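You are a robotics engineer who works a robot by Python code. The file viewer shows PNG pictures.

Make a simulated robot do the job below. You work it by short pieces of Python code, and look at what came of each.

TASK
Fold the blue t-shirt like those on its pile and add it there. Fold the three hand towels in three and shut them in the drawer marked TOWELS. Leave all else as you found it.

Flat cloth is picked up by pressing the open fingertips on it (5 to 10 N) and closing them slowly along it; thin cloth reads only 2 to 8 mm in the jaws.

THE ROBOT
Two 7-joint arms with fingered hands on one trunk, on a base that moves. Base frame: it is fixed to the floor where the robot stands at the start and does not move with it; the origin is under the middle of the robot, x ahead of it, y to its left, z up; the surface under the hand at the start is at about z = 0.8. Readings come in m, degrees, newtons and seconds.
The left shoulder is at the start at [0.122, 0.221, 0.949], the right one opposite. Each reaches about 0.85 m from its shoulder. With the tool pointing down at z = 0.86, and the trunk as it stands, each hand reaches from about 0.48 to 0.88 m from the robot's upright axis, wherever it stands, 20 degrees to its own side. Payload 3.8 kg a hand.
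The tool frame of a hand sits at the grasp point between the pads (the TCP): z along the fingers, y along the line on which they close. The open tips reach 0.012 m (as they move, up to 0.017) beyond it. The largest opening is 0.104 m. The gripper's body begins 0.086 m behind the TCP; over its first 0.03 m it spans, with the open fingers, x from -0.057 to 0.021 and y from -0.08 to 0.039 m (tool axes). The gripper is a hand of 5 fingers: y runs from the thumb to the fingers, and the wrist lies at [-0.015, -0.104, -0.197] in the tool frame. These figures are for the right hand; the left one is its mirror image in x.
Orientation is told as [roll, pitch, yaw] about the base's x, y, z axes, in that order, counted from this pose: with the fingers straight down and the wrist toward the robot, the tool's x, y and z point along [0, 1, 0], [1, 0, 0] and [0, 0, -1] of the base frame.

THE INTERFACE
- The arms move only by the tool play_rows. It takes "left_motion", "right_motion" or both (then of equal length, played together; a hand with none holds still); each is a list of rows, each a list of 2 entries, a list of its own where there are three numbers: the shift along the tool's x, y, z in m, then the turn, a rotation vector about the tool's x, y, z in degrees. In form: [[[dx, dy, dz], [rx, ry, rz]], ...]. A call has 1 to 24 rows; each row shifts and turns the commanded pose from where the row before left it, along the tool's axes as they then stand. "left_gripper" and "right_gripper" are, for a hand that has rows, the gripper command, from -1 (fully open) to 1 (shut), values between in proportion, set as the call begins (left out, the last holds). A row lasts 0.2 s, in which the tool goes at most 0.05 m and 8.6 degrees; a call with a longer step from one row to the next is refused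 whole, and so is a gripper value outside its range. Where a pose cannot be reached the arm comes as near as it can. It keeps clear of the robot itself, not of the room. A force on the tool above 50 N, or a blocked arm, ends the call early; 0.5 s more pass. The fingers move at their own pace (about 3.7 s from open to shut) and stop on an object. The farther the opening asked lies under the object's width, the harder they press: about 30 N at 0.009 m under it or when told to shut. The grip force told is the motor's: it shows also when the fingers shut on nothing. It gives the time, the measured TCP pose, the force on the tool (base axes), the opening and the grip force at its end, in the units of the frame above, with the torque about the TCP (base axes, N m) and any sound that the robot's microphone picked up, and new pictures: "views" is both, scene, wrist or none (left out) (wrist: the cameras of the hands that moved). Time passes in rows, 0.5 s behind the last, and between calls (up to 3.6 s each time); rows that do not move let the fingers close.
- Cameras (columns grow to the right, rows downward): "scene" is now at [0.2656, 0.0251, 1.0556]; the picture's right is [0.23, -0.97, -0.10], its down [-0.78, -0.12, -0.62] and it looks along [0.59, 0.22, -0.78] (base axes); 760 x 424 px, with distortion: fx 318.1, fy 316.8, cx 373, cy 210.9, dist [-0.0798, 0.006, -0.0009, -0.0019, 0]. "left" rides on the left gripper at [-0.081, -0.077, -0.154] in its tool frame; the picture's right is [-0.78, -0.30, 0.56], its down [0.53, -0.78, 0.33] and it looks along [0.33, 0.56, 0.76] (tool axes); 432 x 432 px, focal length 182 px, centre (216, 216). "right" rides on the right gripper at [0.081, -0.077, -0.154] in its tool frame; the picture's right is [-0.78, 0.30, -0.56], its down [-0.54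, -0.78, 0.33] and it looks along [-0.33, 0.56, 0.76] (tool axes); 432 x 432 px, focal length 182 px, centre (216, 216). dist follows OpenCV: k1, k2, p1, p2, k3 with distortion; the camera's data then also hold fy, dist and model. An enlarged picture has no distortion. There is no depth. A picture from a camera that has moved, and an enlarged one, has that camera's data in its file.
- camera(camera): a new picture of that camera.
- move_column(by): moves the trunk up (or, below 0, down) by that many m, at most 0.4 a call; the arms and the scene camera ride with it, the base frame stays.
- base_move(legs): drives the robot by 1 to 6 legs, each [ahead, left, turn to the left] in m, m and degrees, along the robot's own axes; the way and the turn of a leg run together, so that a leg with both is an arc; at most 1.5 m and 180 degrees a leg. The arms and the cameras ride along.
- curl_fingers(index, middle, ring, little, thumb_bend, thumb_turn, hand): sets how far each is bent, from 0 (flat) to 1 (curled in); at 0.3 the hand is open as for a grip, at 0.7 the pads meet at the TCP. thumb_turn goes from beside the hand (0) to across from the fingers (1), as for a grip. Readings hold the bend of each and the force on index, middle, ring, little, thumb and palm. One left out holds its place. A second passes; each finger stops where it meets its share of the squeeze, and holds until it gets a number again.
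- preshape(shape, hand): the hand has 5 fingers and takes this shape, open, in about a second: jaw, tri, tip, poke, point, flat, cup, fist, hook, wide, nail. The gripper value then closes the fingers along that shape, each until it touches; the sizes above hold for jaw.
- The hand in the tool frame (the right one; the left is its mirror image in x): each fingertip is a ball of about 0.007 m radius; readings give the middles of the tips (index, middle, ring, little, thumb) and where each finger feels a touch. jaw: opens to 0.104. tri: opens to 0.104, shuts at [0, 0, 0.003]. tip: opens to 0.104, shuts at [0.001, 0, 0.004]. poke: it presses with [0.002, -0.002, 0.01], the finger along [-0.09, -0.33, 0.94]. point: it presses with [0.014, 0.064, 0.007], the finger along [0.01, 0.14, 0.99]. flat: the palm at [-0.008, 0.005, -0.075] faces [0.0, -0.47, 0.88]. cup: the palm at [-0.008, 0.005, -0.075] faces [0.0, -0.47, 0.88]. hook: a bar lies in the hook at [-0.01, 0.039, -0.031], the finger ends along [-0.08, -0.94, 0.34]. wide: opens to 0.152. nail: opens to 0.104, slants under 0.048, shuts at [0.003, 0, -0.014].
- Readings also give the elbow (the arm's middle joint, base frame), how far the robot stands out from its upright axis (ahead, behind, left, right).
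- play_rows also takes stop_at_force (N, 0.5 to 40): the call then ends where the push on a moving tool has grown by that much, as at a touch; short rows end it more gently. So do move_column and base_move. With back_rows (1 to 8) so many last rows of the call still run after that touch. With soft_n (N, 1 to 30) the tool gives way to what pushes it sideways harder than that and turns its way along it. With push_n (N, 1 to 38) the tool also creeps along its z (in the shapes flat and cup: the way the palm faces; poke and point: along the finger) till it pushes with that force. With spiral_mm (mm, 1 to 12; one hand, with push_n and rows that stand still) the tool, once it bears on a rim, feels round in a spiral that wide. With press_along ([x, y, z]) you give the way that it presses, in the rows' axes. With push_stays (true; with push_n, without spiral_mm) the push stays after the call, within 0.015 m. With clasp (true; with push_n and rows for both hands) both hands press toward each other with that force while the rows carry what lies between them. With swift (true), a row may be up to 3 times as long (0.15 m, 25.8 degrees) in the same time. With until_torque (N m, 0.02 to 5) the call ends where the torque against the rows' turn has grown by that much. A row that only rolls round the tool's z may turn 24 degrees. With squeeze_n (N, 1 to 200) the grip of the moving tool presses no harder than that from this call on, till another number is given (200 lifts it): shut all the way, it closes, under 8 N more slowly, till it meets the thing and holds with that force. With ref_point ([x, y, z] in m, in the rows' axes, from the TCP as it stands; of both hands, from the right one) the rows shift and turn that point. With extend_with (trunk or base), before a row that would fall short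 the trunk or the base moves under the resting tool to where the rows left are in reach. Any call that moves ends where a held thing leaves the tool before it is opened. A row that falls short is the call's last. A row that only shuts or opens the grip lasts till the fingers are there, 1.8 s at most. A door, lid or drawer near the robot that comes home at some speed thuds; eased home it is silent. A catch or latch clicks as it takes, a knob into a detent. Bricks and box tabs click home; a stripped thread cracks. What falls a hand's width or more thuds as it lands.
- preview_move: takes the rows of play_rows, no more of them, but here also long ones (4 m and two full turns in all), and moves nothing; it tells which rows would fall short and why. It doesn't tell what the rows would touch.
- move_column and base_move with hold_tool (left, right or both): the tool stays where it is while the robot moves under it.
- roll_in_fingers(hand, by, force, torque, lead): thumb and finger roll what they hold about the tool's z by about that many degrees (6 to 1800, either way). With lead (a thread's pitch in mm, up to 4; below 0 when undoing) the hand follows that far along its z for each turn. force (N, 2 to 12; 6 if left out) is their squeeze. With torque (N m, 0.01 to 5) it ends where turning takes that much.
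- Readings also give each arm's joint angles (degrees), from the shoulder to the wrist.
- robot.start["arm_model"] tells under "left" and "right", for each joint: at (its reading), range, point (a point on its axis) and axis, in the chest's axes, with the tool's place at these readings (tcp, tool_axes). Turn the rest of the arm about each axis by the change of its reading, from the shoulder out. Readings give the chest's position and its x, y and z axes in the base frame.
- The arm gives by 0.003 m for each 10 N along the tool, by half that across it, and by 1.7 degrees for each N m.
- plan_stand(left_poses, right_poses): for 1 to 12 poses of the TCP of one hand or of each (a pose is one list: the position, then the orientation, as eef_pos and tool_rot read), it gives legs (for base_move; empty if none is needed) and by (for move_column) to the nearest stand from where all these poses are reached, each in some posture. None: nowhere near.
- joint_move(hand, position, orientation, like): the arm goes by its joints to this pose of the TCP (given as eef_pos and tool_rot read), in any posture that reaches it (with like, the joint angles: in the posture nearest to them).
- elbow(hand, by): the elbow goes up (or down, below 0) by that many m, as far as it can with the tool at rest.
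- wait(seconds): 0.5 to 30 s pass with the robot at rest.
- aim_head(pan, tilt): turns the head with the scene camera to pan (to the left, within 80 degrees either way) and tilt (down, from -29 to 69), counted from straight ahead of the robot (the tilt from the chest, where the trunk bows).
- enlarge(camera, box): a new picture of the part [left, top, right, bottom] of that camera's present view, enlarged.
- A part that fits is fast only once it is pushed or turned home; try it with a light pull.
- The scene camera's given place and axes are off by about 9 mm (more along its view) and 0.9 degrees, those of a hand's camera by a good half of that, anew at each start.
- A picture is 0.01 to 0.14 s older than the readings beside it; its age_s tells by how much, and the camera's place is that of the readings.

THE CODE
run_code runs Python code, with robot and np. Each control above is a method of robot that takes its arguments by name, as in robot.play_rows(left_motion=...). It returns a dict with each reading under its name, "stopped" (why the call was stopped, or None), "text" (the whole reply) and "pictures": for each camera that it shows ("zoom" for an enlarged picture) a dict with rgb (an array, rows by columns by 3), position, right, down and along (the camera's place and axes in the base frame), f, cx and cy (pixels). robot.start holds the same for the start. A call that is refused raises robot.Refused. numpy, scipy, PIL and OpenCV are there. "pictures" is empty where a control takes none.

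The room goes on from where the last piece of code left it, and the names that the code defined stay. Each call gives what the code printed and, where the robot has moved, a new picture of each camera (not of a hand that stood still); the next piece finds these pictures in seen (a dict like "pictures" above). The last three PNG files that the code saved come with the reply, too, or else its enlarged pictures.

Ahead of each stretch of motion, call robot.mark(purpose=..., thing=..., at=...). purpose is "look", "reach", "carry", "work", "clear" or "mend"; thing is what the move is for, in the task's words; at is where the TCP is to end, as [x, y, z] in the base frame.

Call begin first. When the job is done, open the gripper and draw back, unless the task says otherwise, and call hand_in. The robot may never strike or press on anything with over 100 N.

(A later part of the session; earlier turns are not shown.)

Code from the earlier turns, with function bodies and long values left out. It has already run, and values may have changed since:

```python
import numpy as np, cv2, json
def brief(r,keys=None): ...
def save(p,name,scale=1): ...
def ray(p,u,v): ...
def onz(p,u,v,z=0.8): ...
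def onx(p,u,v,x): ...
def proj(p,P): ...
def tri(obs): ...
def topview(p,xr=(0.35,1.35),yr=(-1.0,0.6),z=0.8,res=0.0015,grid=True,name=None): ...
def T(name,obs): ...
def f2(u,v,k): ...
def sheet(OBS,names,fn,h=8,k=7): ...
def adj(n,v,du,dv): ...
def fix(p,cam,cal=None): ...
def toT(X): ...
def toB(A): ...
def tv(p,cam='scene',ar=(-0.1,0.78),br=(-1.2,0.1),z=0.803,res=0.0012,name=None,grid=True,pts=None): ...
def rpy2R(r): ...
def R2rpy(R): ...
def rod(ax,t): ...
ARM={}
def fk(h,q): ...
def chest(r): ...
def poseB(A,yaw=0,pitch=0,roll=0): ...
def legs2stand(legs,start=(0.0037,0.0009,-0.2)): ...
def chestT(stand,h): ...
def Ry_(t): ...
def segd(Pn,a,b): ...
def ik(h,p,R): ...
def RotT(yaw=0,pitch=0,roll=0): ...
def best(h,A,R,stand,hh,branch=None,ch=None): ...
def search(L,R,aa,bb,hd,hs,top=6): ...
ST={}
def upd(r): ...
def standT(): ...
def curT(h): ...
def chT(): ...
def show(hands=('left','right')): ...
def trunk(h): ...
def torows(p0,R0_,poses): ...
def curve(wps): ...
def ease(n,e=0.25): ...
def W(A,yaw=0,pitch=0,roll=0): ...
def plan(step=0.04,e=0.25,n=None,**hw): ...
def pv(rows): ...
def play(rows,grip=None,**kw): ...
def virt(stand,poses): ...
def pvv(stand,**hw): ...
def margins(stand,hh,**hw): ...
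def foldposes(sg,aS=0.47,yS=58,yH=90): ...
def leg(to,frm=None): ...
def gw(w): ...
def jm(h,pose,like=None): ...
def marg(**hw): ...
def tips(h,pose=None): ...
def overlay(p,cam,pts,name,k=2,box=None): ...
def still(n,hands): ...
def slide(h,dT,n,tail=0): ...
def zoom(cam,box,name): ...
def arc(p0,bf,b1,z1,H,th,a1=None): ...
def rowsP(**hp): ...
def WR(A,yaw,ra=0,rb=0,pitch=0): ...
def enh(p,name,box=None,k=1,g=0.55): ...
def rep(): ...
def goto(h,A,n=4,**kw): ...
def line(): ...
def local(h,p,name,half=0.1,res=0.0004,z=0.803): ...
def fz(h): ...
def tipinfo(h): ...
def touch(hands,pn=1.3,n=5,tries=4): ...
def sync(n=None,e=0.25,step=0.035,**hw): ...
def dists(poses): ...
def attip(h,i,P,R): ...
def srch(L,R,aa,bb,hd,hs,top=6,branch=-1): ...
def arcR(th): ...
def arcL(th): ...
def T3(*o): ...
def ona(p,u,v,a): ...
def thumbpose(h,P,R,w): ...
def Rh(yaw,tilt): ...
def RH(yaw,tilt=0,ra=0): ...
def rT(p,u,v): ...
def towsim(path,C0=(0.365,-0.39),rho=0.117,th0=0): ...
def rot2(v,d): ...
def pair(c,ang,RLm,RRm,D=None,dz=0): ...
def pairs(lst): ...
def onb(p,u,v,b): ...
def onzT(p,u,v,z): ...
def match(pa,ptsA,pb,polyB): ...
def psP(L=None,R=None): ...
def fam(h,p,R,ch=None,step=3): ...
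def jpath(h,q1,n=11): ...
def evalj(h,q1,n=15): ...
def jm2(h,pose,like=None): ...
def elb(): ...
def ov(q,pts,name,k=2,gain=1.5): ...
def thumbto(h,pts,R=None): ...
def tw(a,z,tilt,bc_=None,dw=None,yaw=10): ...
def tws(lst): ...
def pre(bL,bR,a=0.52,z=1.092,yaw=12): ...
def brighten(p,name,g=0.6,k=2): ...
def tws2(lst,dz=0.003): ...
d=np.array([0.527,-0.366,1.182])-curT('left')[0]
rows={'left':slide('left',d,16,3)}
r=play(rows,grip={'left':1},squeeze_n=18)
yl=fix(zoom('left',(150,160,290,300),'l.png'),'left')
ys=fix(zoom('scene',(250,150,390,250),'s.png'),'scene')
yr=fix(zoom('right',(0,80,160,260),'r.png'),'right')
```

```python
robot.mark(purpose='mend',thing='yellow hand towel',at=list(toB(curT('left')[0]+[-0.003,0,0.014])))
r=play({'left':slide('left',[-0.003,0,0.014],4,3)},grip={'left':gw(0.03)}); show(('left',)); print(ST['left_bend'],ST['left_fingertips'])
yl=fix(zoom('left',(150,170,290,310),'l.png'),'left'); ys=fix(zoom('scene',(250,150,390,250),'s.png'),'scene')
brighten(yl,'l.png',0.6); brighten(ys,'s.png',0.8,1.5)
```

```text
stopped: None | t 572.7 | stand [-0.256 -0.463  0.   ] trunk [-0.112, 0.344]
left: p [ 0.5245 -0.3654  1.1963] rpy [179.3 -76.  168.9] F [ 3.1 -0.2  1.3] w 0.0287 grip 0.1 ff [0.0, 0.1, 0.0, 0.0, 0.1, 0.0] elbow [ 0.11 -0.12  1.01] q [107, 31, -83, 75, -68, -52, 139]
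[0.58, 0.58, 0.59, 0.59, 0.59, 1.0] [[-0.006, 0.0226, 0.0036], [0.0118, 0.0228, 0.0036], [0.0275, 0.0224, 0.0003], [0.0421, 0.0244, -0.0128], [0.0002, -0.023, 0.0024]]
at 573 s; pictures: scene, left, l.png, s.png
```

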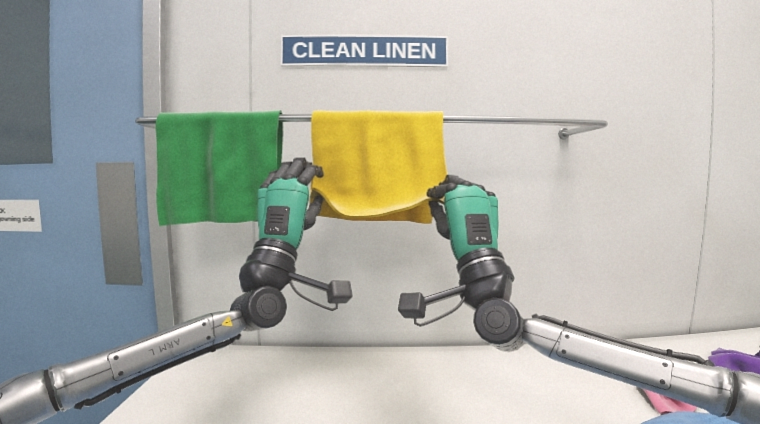

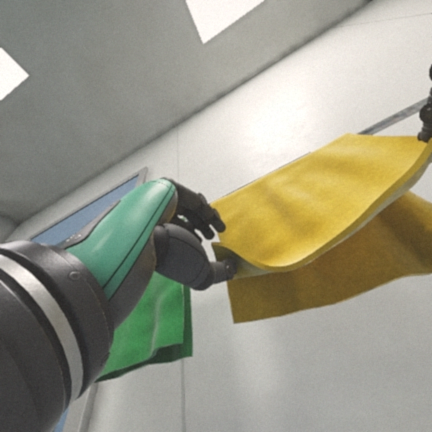

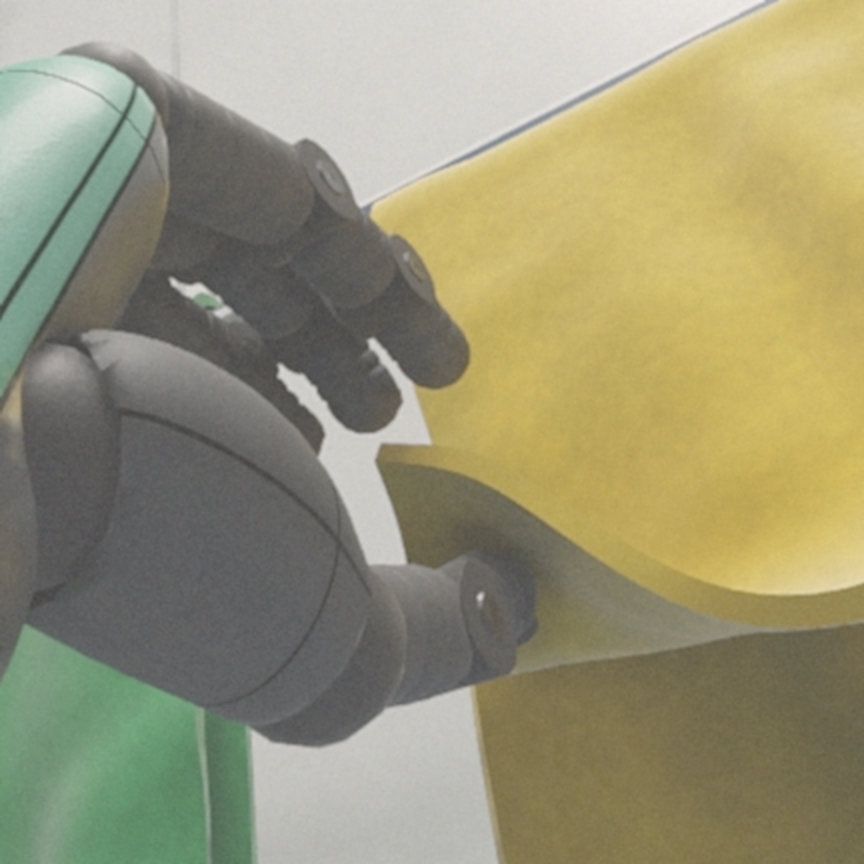

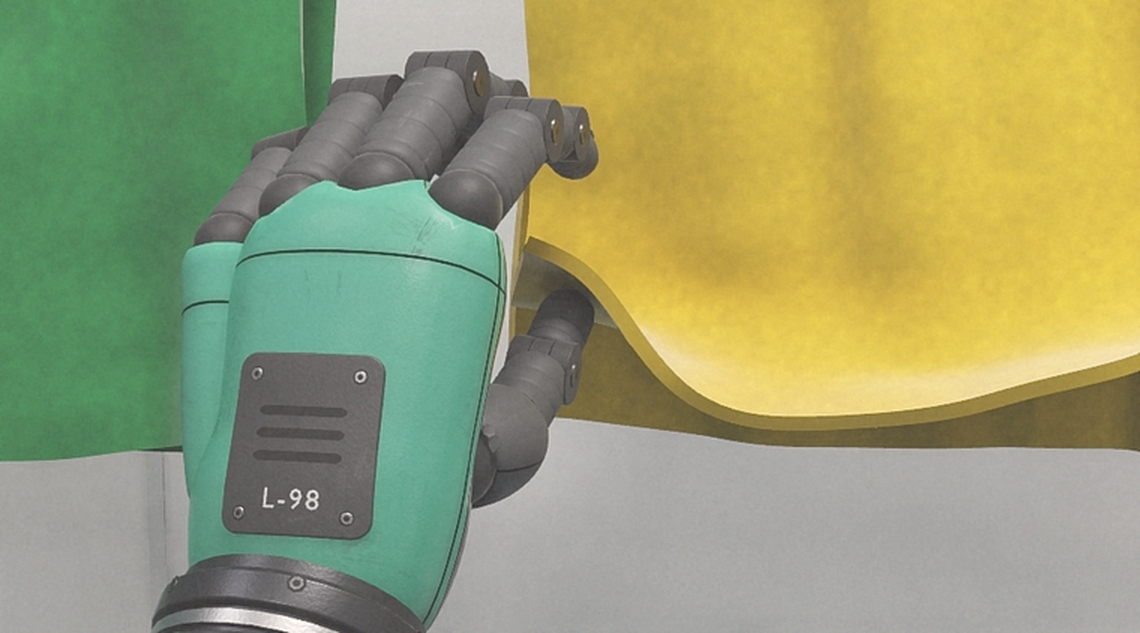

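```python
robot.mark(purpose='mend',thing='yellow hand towel',at=list(toB(curT('left')[0]+[0.003,-0.003,-0.008])))
r=play({'left':slide('left',[0.003,-0.003,-0.008],4,5)},grip={'left':1},squeeze_n=18); show(('left',)); print(ST['left_bend'],ST['left_fingertips'])
yl=fix(zoom('left',(150,170,290,310),'l.png'),'left'); ys=fix(zoom('scene',(250,150,470,270),'s.png'),'scene')
brighten(yl,'l.png',0.6); brighten(ys,'s.png',0.8,1.5)
```

```text
stopped: None | t 574.6 | stand [-0.256 -0.463  0.   ] trunk [-0.112, 0.344]
left: p [ 0.5274 -0.3686  1.1878] rpy [179.2 -76.  168.9] F [ 2.9 -0.2  1.2] w 0.0 grip 17.6 ff [0.0, 0.0, 0.0, 0.1, 0.0, 0.1] elbow [ 0.11 -0.12  1.01] q [106, 30, -83, 74, -69, -52, 140]
[0.66, 0.71, 0.72, 0.72, 0.7, 1.0] [[-0.0018, 0.0089, 0.0055], [0.011, 0.0022, 0.0043], [0.0275, -0.0018, 0.0004], [0.0431, 0.0021, -0.0123], [0.0016, -0.0081, 0.0039]]
at 576 s; pictures: scene, left, l.png, s.png
```

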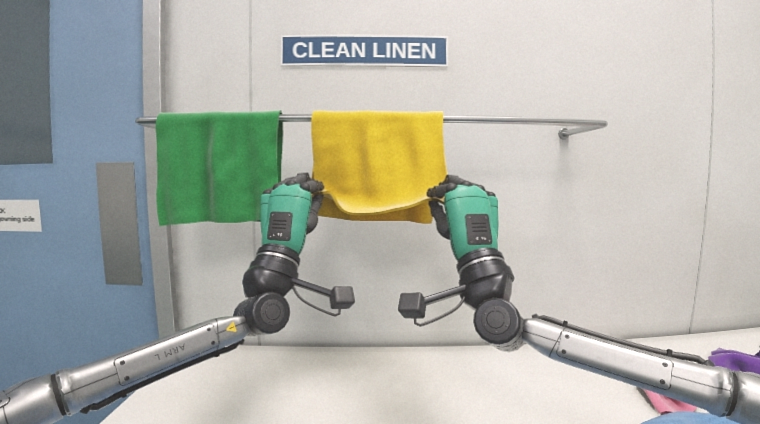

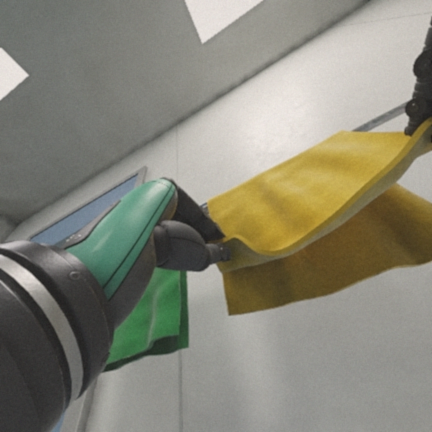

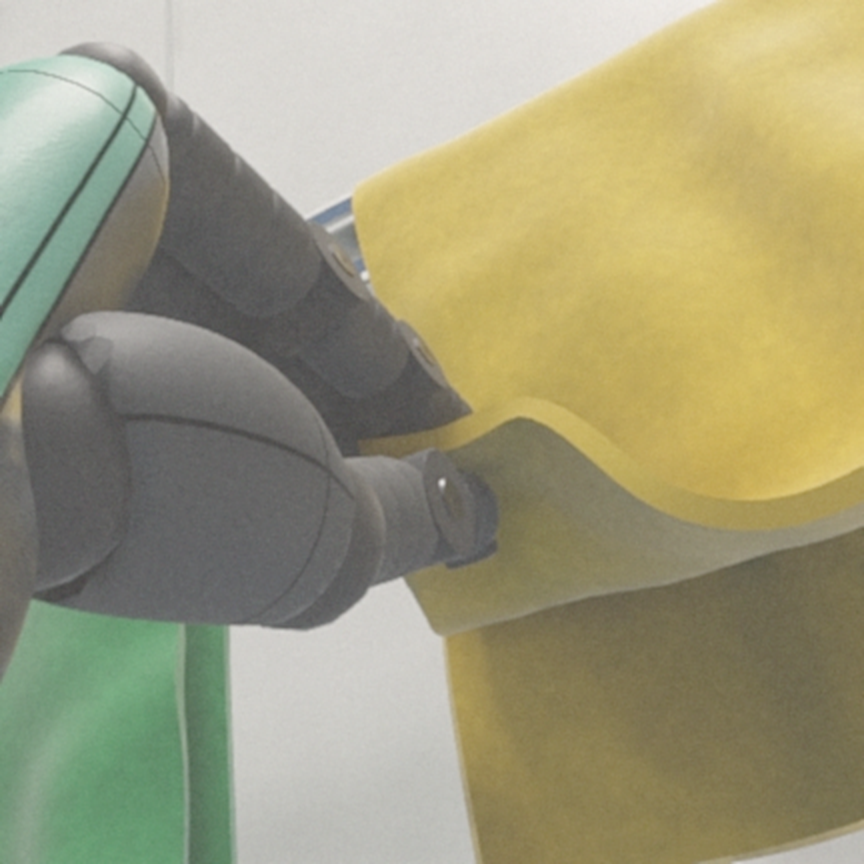

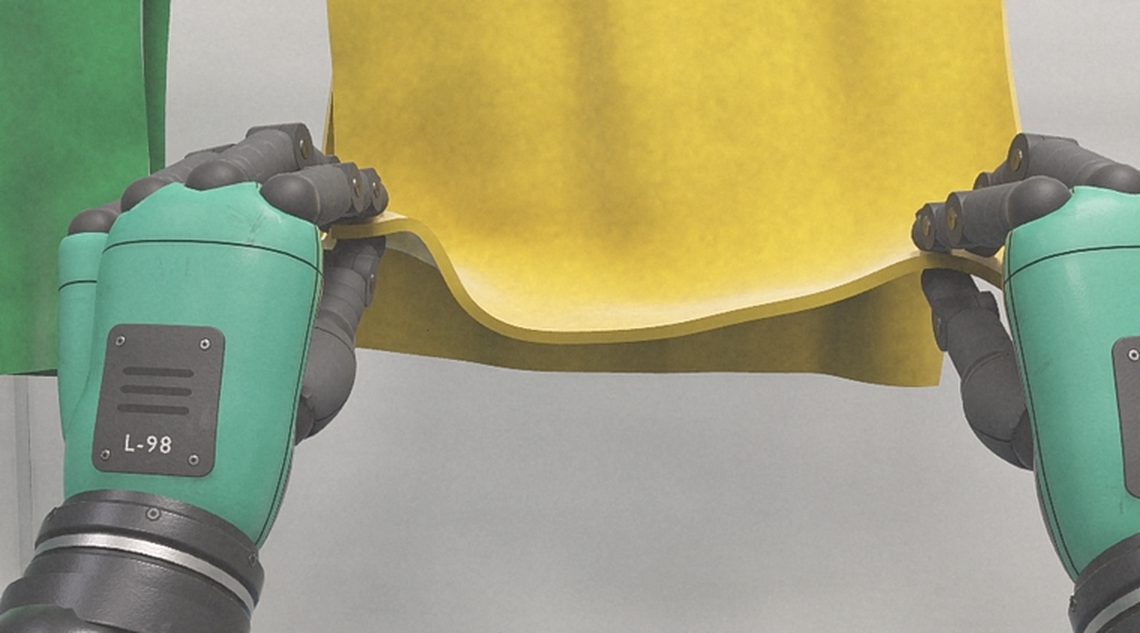

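```python
DW=0.19; bc=-0.195
for tl in(35,50):
  L2,R2=tws([(0.16,1.235,tl),(0.005,1.105,tl),(0.145,0.975,tl-8),(0.04,0.875,10)])
  for hh in(0.05,0.10,0.15):
    for sa in(-0.58,-0.63,-0.68):
        print(tl,hh,sa,[(round(float(b[0])),round(float(b[2]),2)) for b in [best('left',p,R,(sa,-0.195,0),hh,branch=-1) for p,R in L2]])
```

```text
35 0.05 -0.58 [(43, 0.56), (37, 0.37), (58, 0.47), (50, 0.41)]
35 0.05 -0.63 [(15, 0.6), (45, 0.41), (55, 0.52), (54, 0.46)]
35 0.05 -0.68 [(-125, 0.65), (49, 0.45), (46, 0.57), (56, 0.5)]
35 0.1 -0.58 [(49, 0.55), (34, 0.36), (61, 0.49), (54, 0.43)]
35 0.1 -0.63 [(26, 0.59), (50, 0.4), (53, 0.53), (57, 0.48)]
35 0.1 -0.68 [(-124, 0.64), (57, 0.45), (36, 0.58), (54, 0.53)]
35 0.15 -0.58 [(52, 0.54), (34, 0.36), (58, 0.5), (58, 0.45)]
35 0.15 -0.63 [(31, 0.59), (51, 0.41), (50, 0.55), (58, 0.5)]
35 0.15 -0.68 [(-124, 0.64), (62, 0.45), (17, 0.6), (49, 0.55)]
50 0.05 -0.58 [(51, 0.52), (22, 0.32), (63, 0.44), (50, 0.41)]
50 0.05 -0.63 [(46, 0.56), (37, 0.37), (61, 0.49), (54, 0.46)]
50 0.05 -0.68 [(16, 0.6), (53, 0.41), (53, 0.54), (56, 0.5)]
50 0.1 -0.58 [(56, 0.51), (22, 0.32), (65, 0.46), (54, 0.43)]
50 0.1 -0.63 [(49, 0.55), (38, 0.37), (58, 0.51), (57, 0.48)]
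50 0.1 -0.68 [(20, 0.6), (55, 0.42), (49, 0.56), (54, 0.53)]
50 0.15 -0.58 [(58, 0.51), (25, 0.33), (62, 0.48), (58, 0.45)]
50 0.15 -0.63 [(50, 0.55), (42, 0.38), (54, 0.53), (58, 0.5)]
50 0.15 -0.68 [(19, 0.6), (60, 0.43), (39, 0.58), (49, 0.55)]
at 576 s; pictures: none, as the robot has not moved
```

```python
bcY=-0.458
L,Rr=tws([(0.487,1.235,92,bcY,0.186),(0.468,1.31,76,bcY,0.19),(0.455,1.385,62,bcY,0.19)])
margins(tuple(standT()),0.05,left=L,right=Rr)
rows,poses=sync(step=0.022,left=L,right=Rr); print(len(rows['left']))
t=pv(rows)['text']; print(t[:300])
```

```text
left [(59, 0.48), (55, 0.49), (42, 0.55)]
right [(59, 0.48), (54, 0.49), (41, 0.55)]
10
every row is in reach
left fingertips at the last pose, as now bent (base frame): [[0.912, -0.078, 1.39], [0.909, -0.065, 1.385], [0.904, -0.049, 1.385], [0.894, -0.033, 1.393], [0.904, -0.075, 1.377]]
right fingertips at the last pose, as now bent (base frame): [[0.942, -0.256, 1.386], [0.947, -0.2
at 580 s; pictures: scene
```

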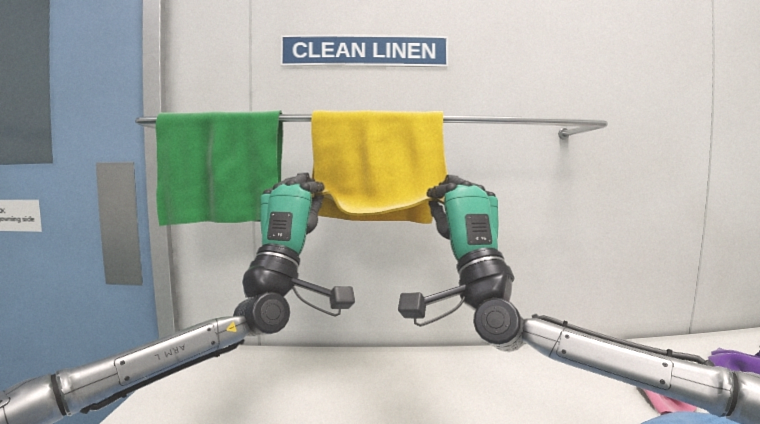

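```python
robot.mark(purpose='carry',thing='yellow hand towel',at=list(toB(np.array([0.16,-0.29,1.25]))))
r=play(rows); show(); print(elb())
```

```text
STOPPED stopped in row 1 (right hand): the arm was blocked; the commanded pose is now the measured one
stopped: stopped in row 1 (right hand): the arm was blocked; the commanded pose is now the measured one | t 582.0 | stand [-0.256 -0.464  0.   ] trunk [-0.114, 0.342]
left: p [ 0.5217 -0.3654  1.1917] rpy [-179.7  -75.8  167.9] F [2.4 0.2 1.9] w 0.0 grip 18.1 ff [0.1, 0.0, 0.0, 0.0, 0.0, 0.0] elbow [ 0.11 -0.12  1.01] q [106, 30, -83, 74, -69, -52, 140]
right: p [ 0.4811 -0.5491  1.1966] rpy [-177.8  -78.6 -170.6] F [-1.8 -2.2  1.1] w 0.0 grip 18.4 ff [0.0, 0.1, 0.0, 0.0, 0.0, 0.0] elbow [ 0.09 -0.79  0.9 ] q [78, 24, -41, 89, 102, 30, -66]
{'left': array([ 0.108, -0.121,  1.012]), 'right': array([ 0.092, -0.786,  0.899])}
at 582 s; pictures: scene, right, left
```

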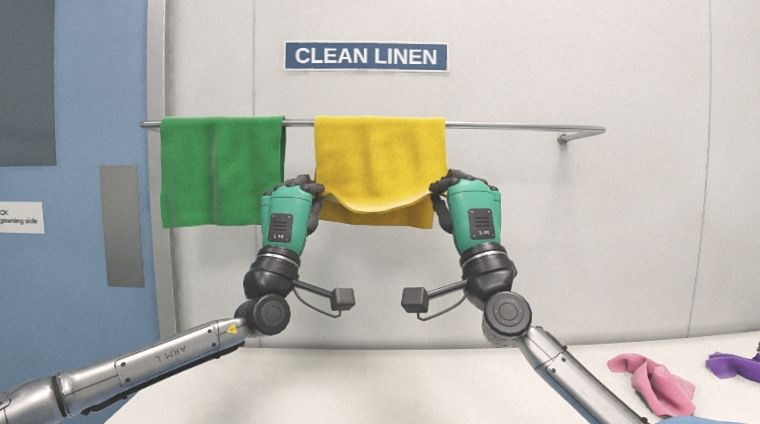

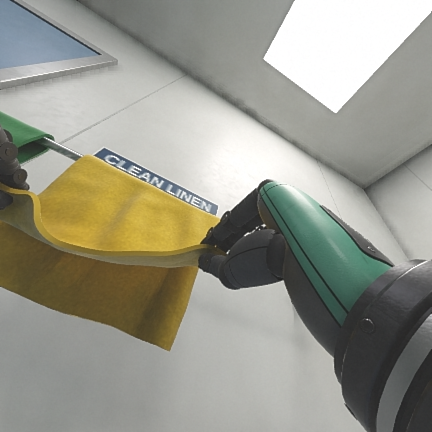

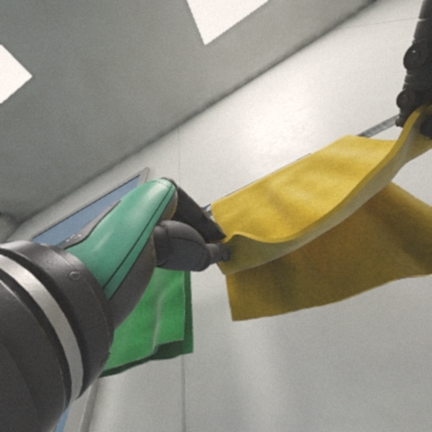

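```python
print(r['text'][:400]); print(r['text'][-300:])
robot.mark(purpose='mend',thing='yellow hand towel',at=list(toB(curT('right')[0])))
r=upd(robot.elbow(hand='right',by=0.13)); show(('right',)); print(elb()); print(r['text'][-120:])
r=upd(robot.aim_head(pan=-45,tilt=25))
```

```text
time_s: 582.0
left_eef_pos: [0.9703, -0.0659, 1.1917]
left_tool_rot: [-179.7, -75.8, 178.1]
left_contact_force: [2.3, 0.6, 1.9]
left_ft_torque: [0.12, -0.13, -0.1]
left_gripper_width: 0.0
left_grip_force: 18.1
left_shape: jaw
left_bend: [0.66, 0.71, 0.72, 0.72, 0.7, 1.0]
left_finger forces: [0.1, 0.0, 0.0, 0.0, 0.0, 0.0]
left_fingertips: [[-0.0018, 0.0089, 0.0055], [0.011, 0.0022, 0.0043], [0.0275
.4]
chest position: [0.2764, -0.2878, 1.0293]
chest axes: [[0.9391, 0.1718, -0.2975], [-0.1814, 0.9834, -0.0047], [0.2917, 0.0584, 0.9547]]
head pan, tilt: [0.1, -12.0]
stops so far: 3, the hardest at 70 N
stopped in row 1 (right hand): the arm was blocked; the commanded pose is now the measured one
stopped: None | t 584.7 | stand [-0.251 -0.465  0.2  ] trunk [-0.112, 0.344]
right: p [ 0.4868 -0.5551  1.1963] rpy [ 179.7  -78.5 -168.4] F [-1.  -1.5 -0.8] w 0.0 grip 17.7 ff [0.0, 0.0, 0.0, 0.0, 0.1, 0.1] elbow [ 0.09 -0.84  1.03] q [112, 38, -89, 89, 124, 57, -50]
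{'left': array([ 0.108, -0.121,  1.012]), 'right': array([ 0.093, -0.84 ,  1.034])}
 [-0.1813, 0.9834, -0.0001], [0.2994, 0.0553, 0.9525]]
head pan, tilt: [0.1, -12.0]
stops so far: 3, the hardest at 70 N
at 586 s; pictures: scene, right, left
```

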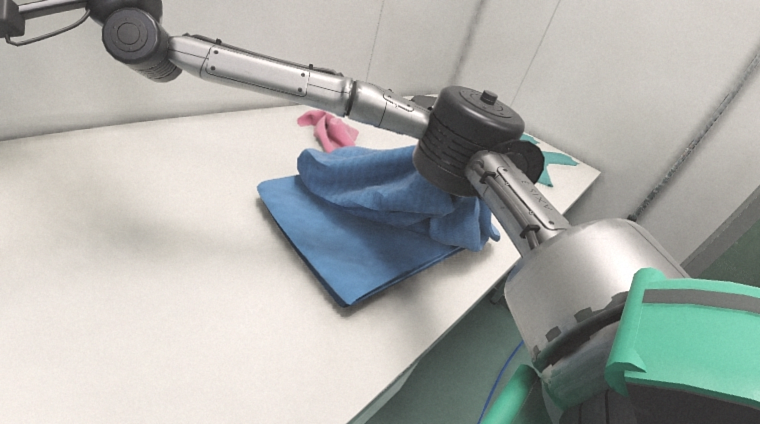

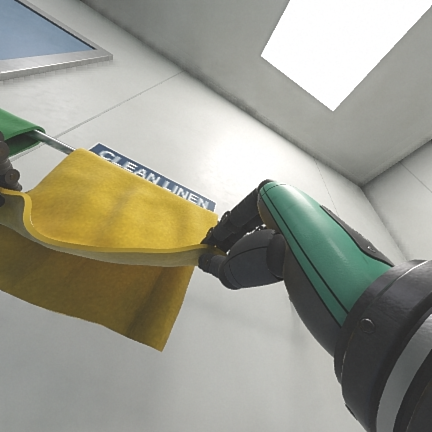

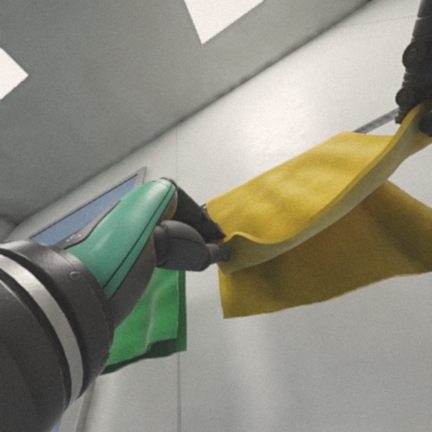

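```python
ps=fix(robot.camera(camera='scene')['pictures']['scene'],'scene')
zs=fix(zoom('scene',(230,90,560,320),'s.png'),'scene'); brighten(zs,'s.png',0.8,1.6)
print([onzT(ps,u,v,0.83) for u,v in[(257,186),(345,300),(492,243)]])
```

```text
[array([ 0.36 , -0.746,  0.83 ]), array([ 0.102, -0.725,  0.83 ]), array([ 0.045, -1.017,  0.83 ])]
at 586 s; pictures: s.png
```

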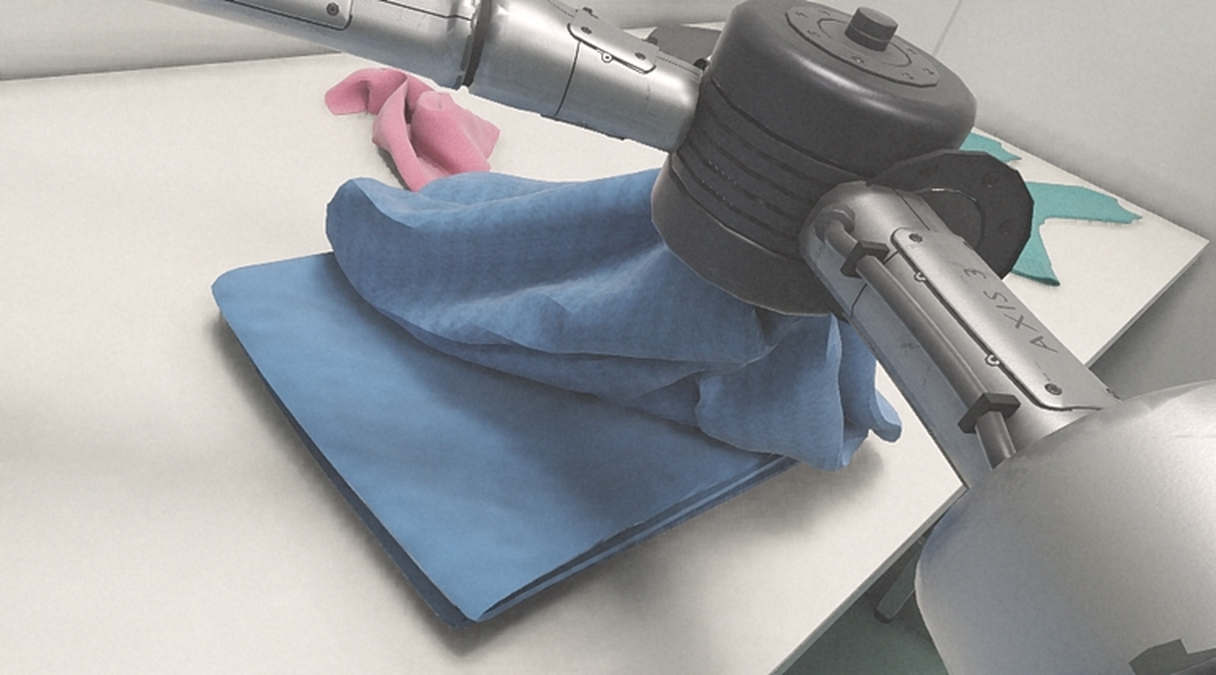

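```python
robot.mark(purpose='carry',thing='yellow hand towel',at=list(toB(np.array([0.16,-0.29,1.25]))))
r=upd(robot.aim_head(pan=-12,tilt=8))
r=upd(robot.base_move(legs=[leg((-0.47,-0.47,0))])); show(); print(elb())
```

```text
stopped: None | t 589.8 | stand [-0.475 -0.471  0.2  ] trunk [-0.112, 0.344]
left: p [ 0.3058 -0.3782  1.1912] rpy [179.2 -75.9 168.7] F [ 2.7 -0.1  1.3] w 0.0 grip 17.6 ff [0.0, 0.1, 0.0, 0.0, 0.0, 0.0] elbow [-0.11 -0.13  1.01] q [106, 30, -83, 74, -69, -52, 140]
right: p [ 0.2652 -0.5619  1.1964] rpy [ 179.9  -78.6 -168.7] F [-1.2 -1.4 -0.9] w 0.0 grip 18.0 ff [0.1, 0.0, 0.0, 0.0, 0.0, 0.1] elbow [-0.13 -0.85  1.03] q [112, 38, -89, 89, 124, 56, -50]
{'left': array([-0.111, -0.127,  1.012]), 'right': array([-0.129, -0.846,  1.033])}
at 590 s; pictures: scene, right, left
```

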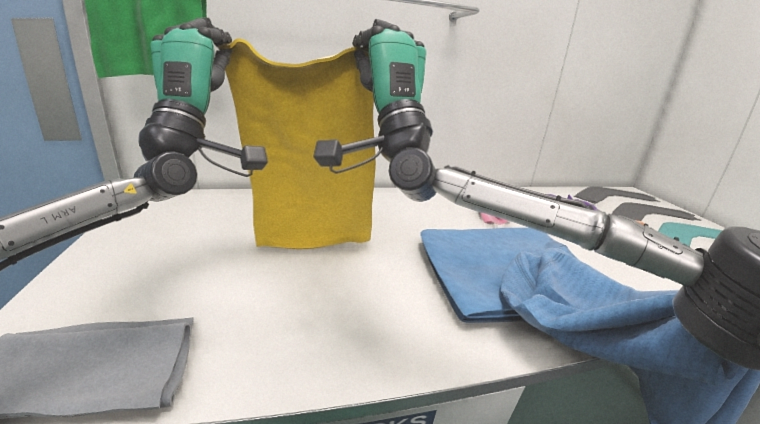

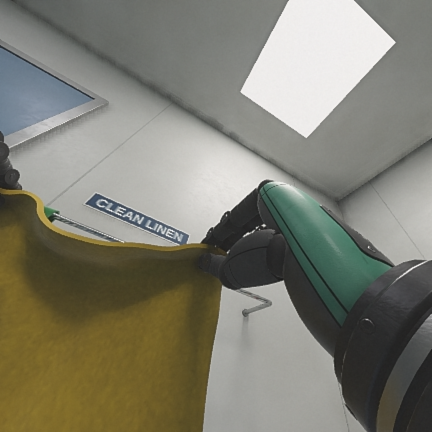

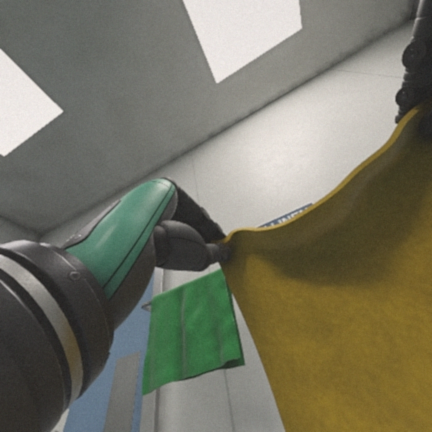

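```python
r=upd(robot.aim_head(pan=-55,tilt=25))
ps=fix(r['pictures']['scene'],'scene'); brighten(ps,'s.png',0.75,2)
```

```text
at 595 s; pictures: scene, s.png
```

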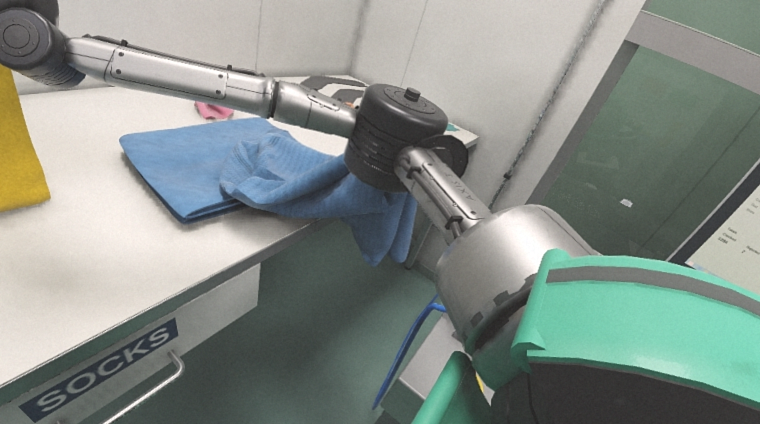

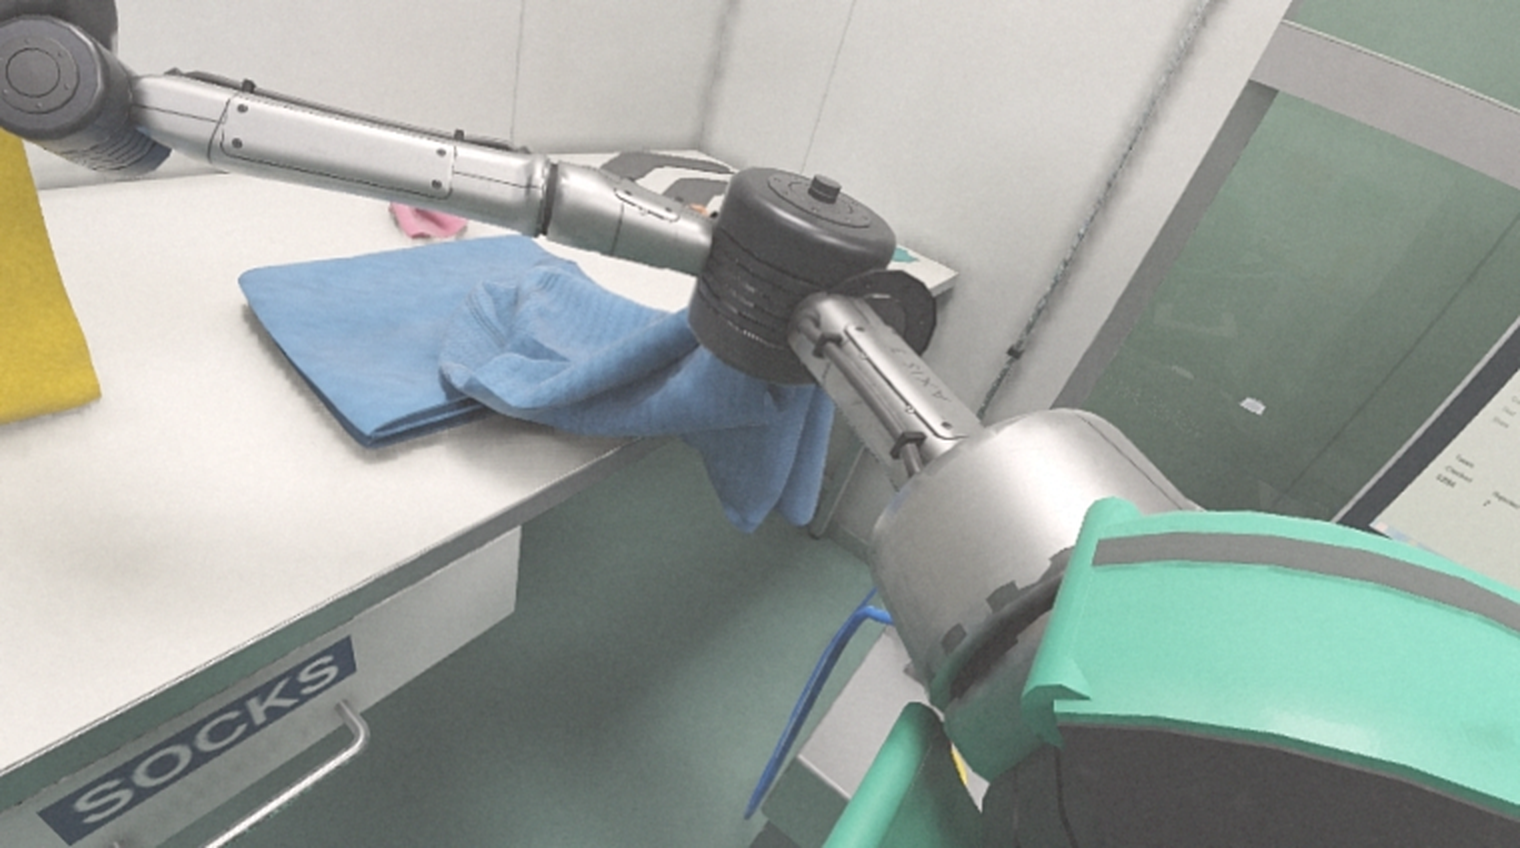

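```python
robot.mark(purpose='mend',thing='blue t-shirt',at=list(toB(np.array([0.48,-0.555,1.196]))))
r=upd(robot.base_move(legs=[leg((-0.262,-0.465,0))])); show(); print(elb())
ps=fix(r['pictures']['scene'],'scene'); brighten(ps,'s.png',0.75,2)
```

```text
stopped: None | t 597.9 | stand [-0.262 -0.463  0.3  ] trunk [-0.112, 0.345]
left: p [ 0.5207 -0.3712  1.1893] rpy [179.3 -76.1 168.7] F [ 2.9 -0.1  1.3] w 0.0 grip 18.0 ff [0.1, 0.1, 0.0, 0.1, 0.1, 0.1] elbow [ 0.1  -0.12  1.01] q [106, 30, -83, 74, -69, -52, 140]
right: p [ 0.4801 -0.5548  1.1949] rpy [ 179.8  -78.7 -168.6] F [-0.9 -1.3 -1. ] w 0.0 grip 18.4 ff [0.0, 0.0, 0.1, 0.1, 0.1, 0.0] elbow [ 0.09 -0.84  1.03] q [111, 38, -89, 89, 124, 56, -51]
{'left': array([ 0.102, -0.12 ,  1.011]), 'right': array([ 0.085, -0.84 ,  1.033])}
at 598 s; pictures: scene, right, left, s.png
```

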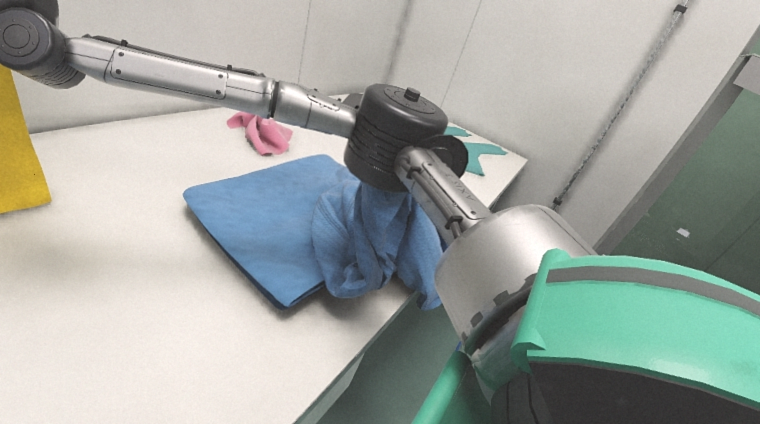

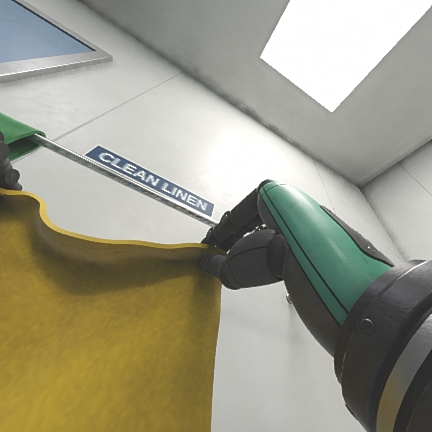

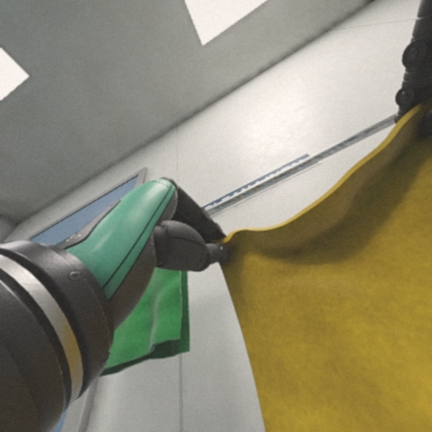

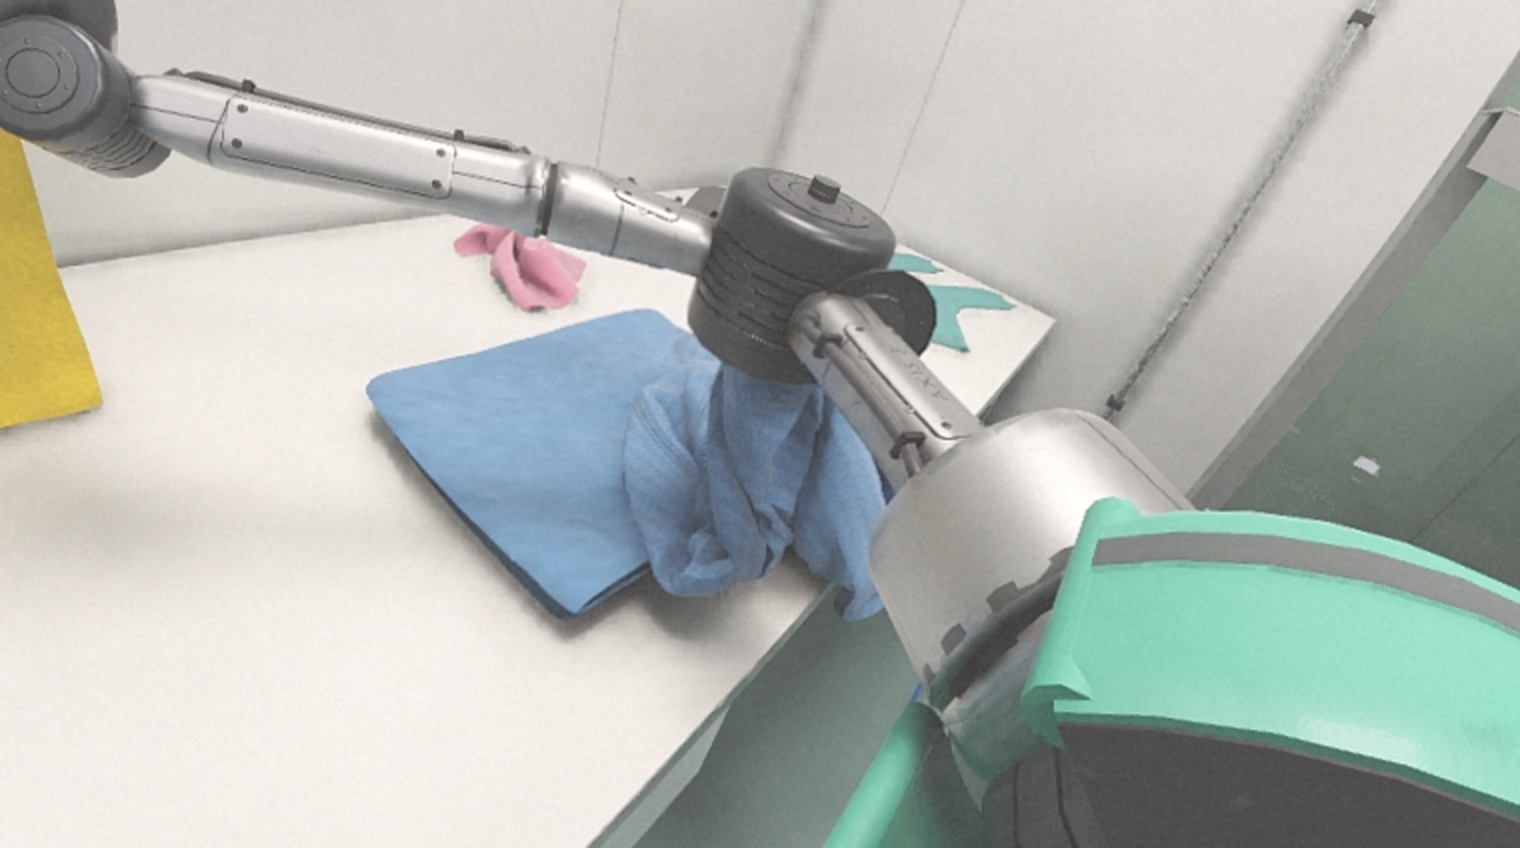

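```python
print(ARM['right']['rng'].tolist())
for h in('left','right'):
    p,R=curT(h); print(h,best(h,p+[0,0,0.1],R,tuple(standT()),0.15,branch=(-1 if h=='left' else 1)))
r=upd(robot.move_column(by=0.10)); show(); print(elb())
ps=fix(robot.camera(camera='scene')['pictures']['scene'],'scene'); brighten(ps,'s.png',0.75,2)
```

```text
[[-66.0, 170.0], [-23.0, 147.0], [-147.0, 147.0], [2.0, 144.0], [-164.0, 164.0], [-115.0, 115.0], [-172.0, 172.0]]
left (np.float64(20.852439394607757), (array([ 90.,  19., -70.,  54., -89., -45., 151.]), array([ 0.0709, -0.1719,  1.0975])), np.float64(0.5790802102361924))
right (np.float64(53.28195073484795), (array([ 93.,  30., -77.,  74., 110.,  48., -45.]), array([ 0.0566, -0.8045,  1.1093])), np.float64(0.5299077729830123))
stopped: None | t 601.1 | stand [-0.262 -0.463  0.3  ] trunk [-0.212, 0.245]
left: p [ 0.5215 -0.3709  1.2865] rpy [179.3 -76.4 168.6] F [ 2.9 -0.3  1.1] w 0.0 grip 17.7 ff [0.1, 0.0, 0.0, 0.0, 0.0, 0.0] elbow [ 0.07 -0.17  1.08] q [85, 19, -61, 58, -96, -41, 149]
right: p [ 0.4812 -0.5547  1.2926] rpy [ 179.4  -78.9 -168.4] F [-1.3 -1.1 -0.9] w 0.0 grip 18.3 ff [0.0, 0.0, 0.1, 0.0, 0.0, 0.0] elbow [ 0.06 -0.76  1.02] q [71, 19, -40, 76, 86, 29, -51]
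{'left': array([ 0.074, -0.171,  1.078]), 'right': array([ 0.056, -0.761,  1.02 ])}
at 602 s; pictures: scene, right, left, s.png
```

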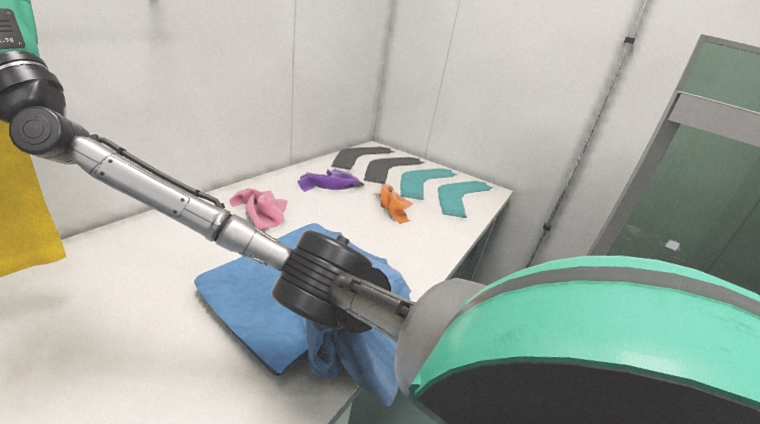

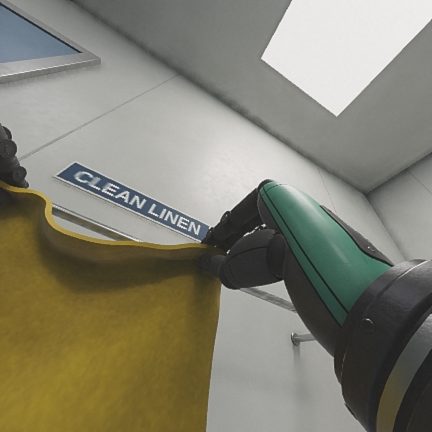

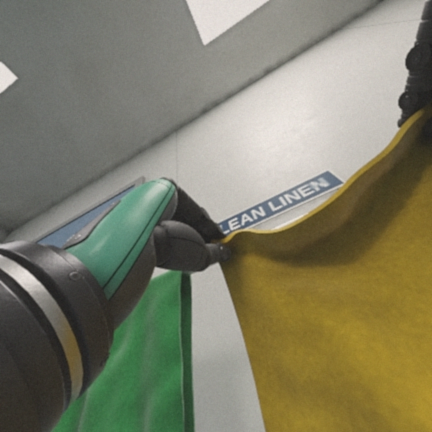

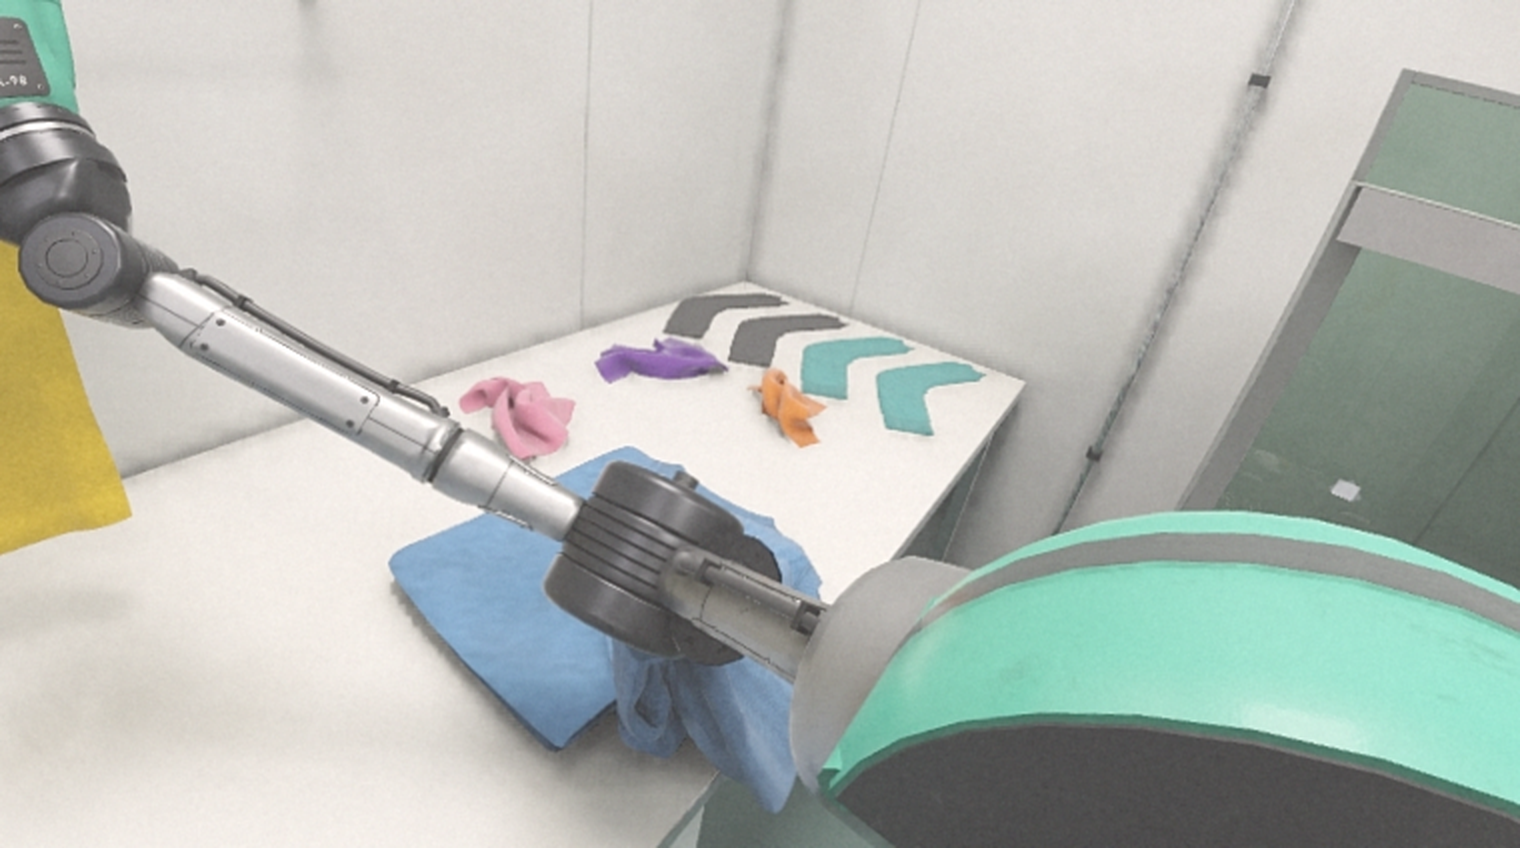

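```python
robot.mark(purpose='mend',thing='blue t-shirt',at=list(toB(curT('left')[0]+[-0.07,0.03,0.0])))
r=upd(robot.aim_head(pan=-30,tilt=25))
rows={'left':[[[0,0,0],[0,0,0]]]*3+slide('left',[-0.07,0.025,0.0],7)}
r=play(rows,grip={'left':gw(0.09)}); show(); print(elb())
```

```text
stopped: None | t 606.3 | stand [-0.262 -0.463  0.3  ] trunk [-0.212, 0.245]
left: p [ 0.45   -0.3464  1.2888] rpy [179.6 -76.3 168.4] F [ 3.1 -0.1  1.4] w 0.0911 grip 0.1 ff [0.0, 0.0, 0.0, 0.1, 0.0, 0.0] elbow [ 0.04 -0.11  1.04] q [75, 32, -53, 85, -84, -39, 132]
right: p [ 0.4796 -0.5549  1.2952] rpy [ 179.6  -78.6 -168.5] F [-0.8 -1.3 -1. ] w 0.0 grip 17.2 ff [0.0, 0.1, 0.1, 0.0, 0.0, 0.0] elbow [ 0.06 -0.76  1.02] q [72, 19, -40, 76, 86, 29, -51]
{'left': array([ 0.038, -0.109,  1.042]), 'right': array([ 0.056, -0.76 ,  1.021])}
at 606 s; pictures: scene, left
```

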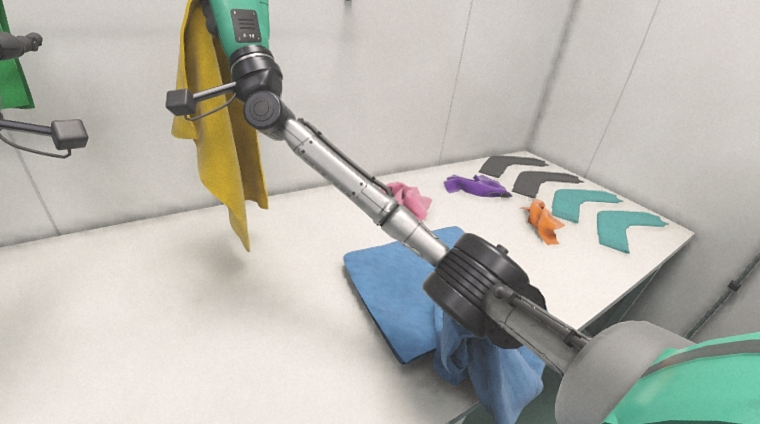

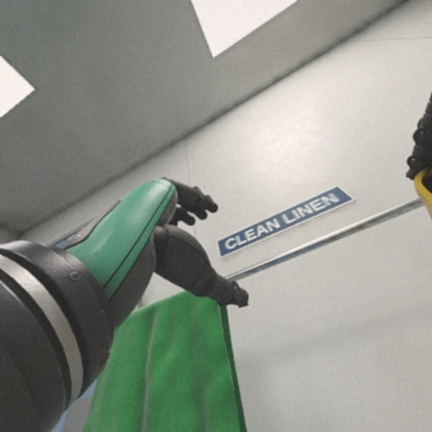

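```python
st=tuple(standT())
def famT(h,p,R,stand,hh):
    c,Rc=chestT(stand,hh); q,E,W_,d=ik(h,Rc.T@(np.array(p)-c),Rc.T@R)
    if q is None: return None
    rng=ARM[h]['rng']; m=np.minimum(q-rng[:,0],rng[:,1]-q).min(1)
    return q,E@Rc.T+c,m,d
for b_ in(-0.555,-0.45,-0.35):
  for a_ in (0.48,):
    o=famT('right',(a_,b_,1.40),RH(12,100),st,0.27)
    if o is None: print(b_,None); continue
    q,E,m,d=o; ok=m>5
    print(b_,round(d,3),'elbow z range',E[ok,2].min().round(2),E[ok,2].max().round(2),'max a',E[ok][np.argmax(E[ok,0])].round(3))
```

```text
-0.555 0.559 elbow z range 1.12 1.37 max a [ 0.033 -0.784  1.256]
-0.45 0.582 elbow z range 1.15 1.35 max a [ 0.05  -0.703  1.264]
-0.35 0.621 elbow z range 1.25 1.27 max a [ 0.029 -0.571  1.262]
at 606 s; pictures: none, as the robot has not moved
```

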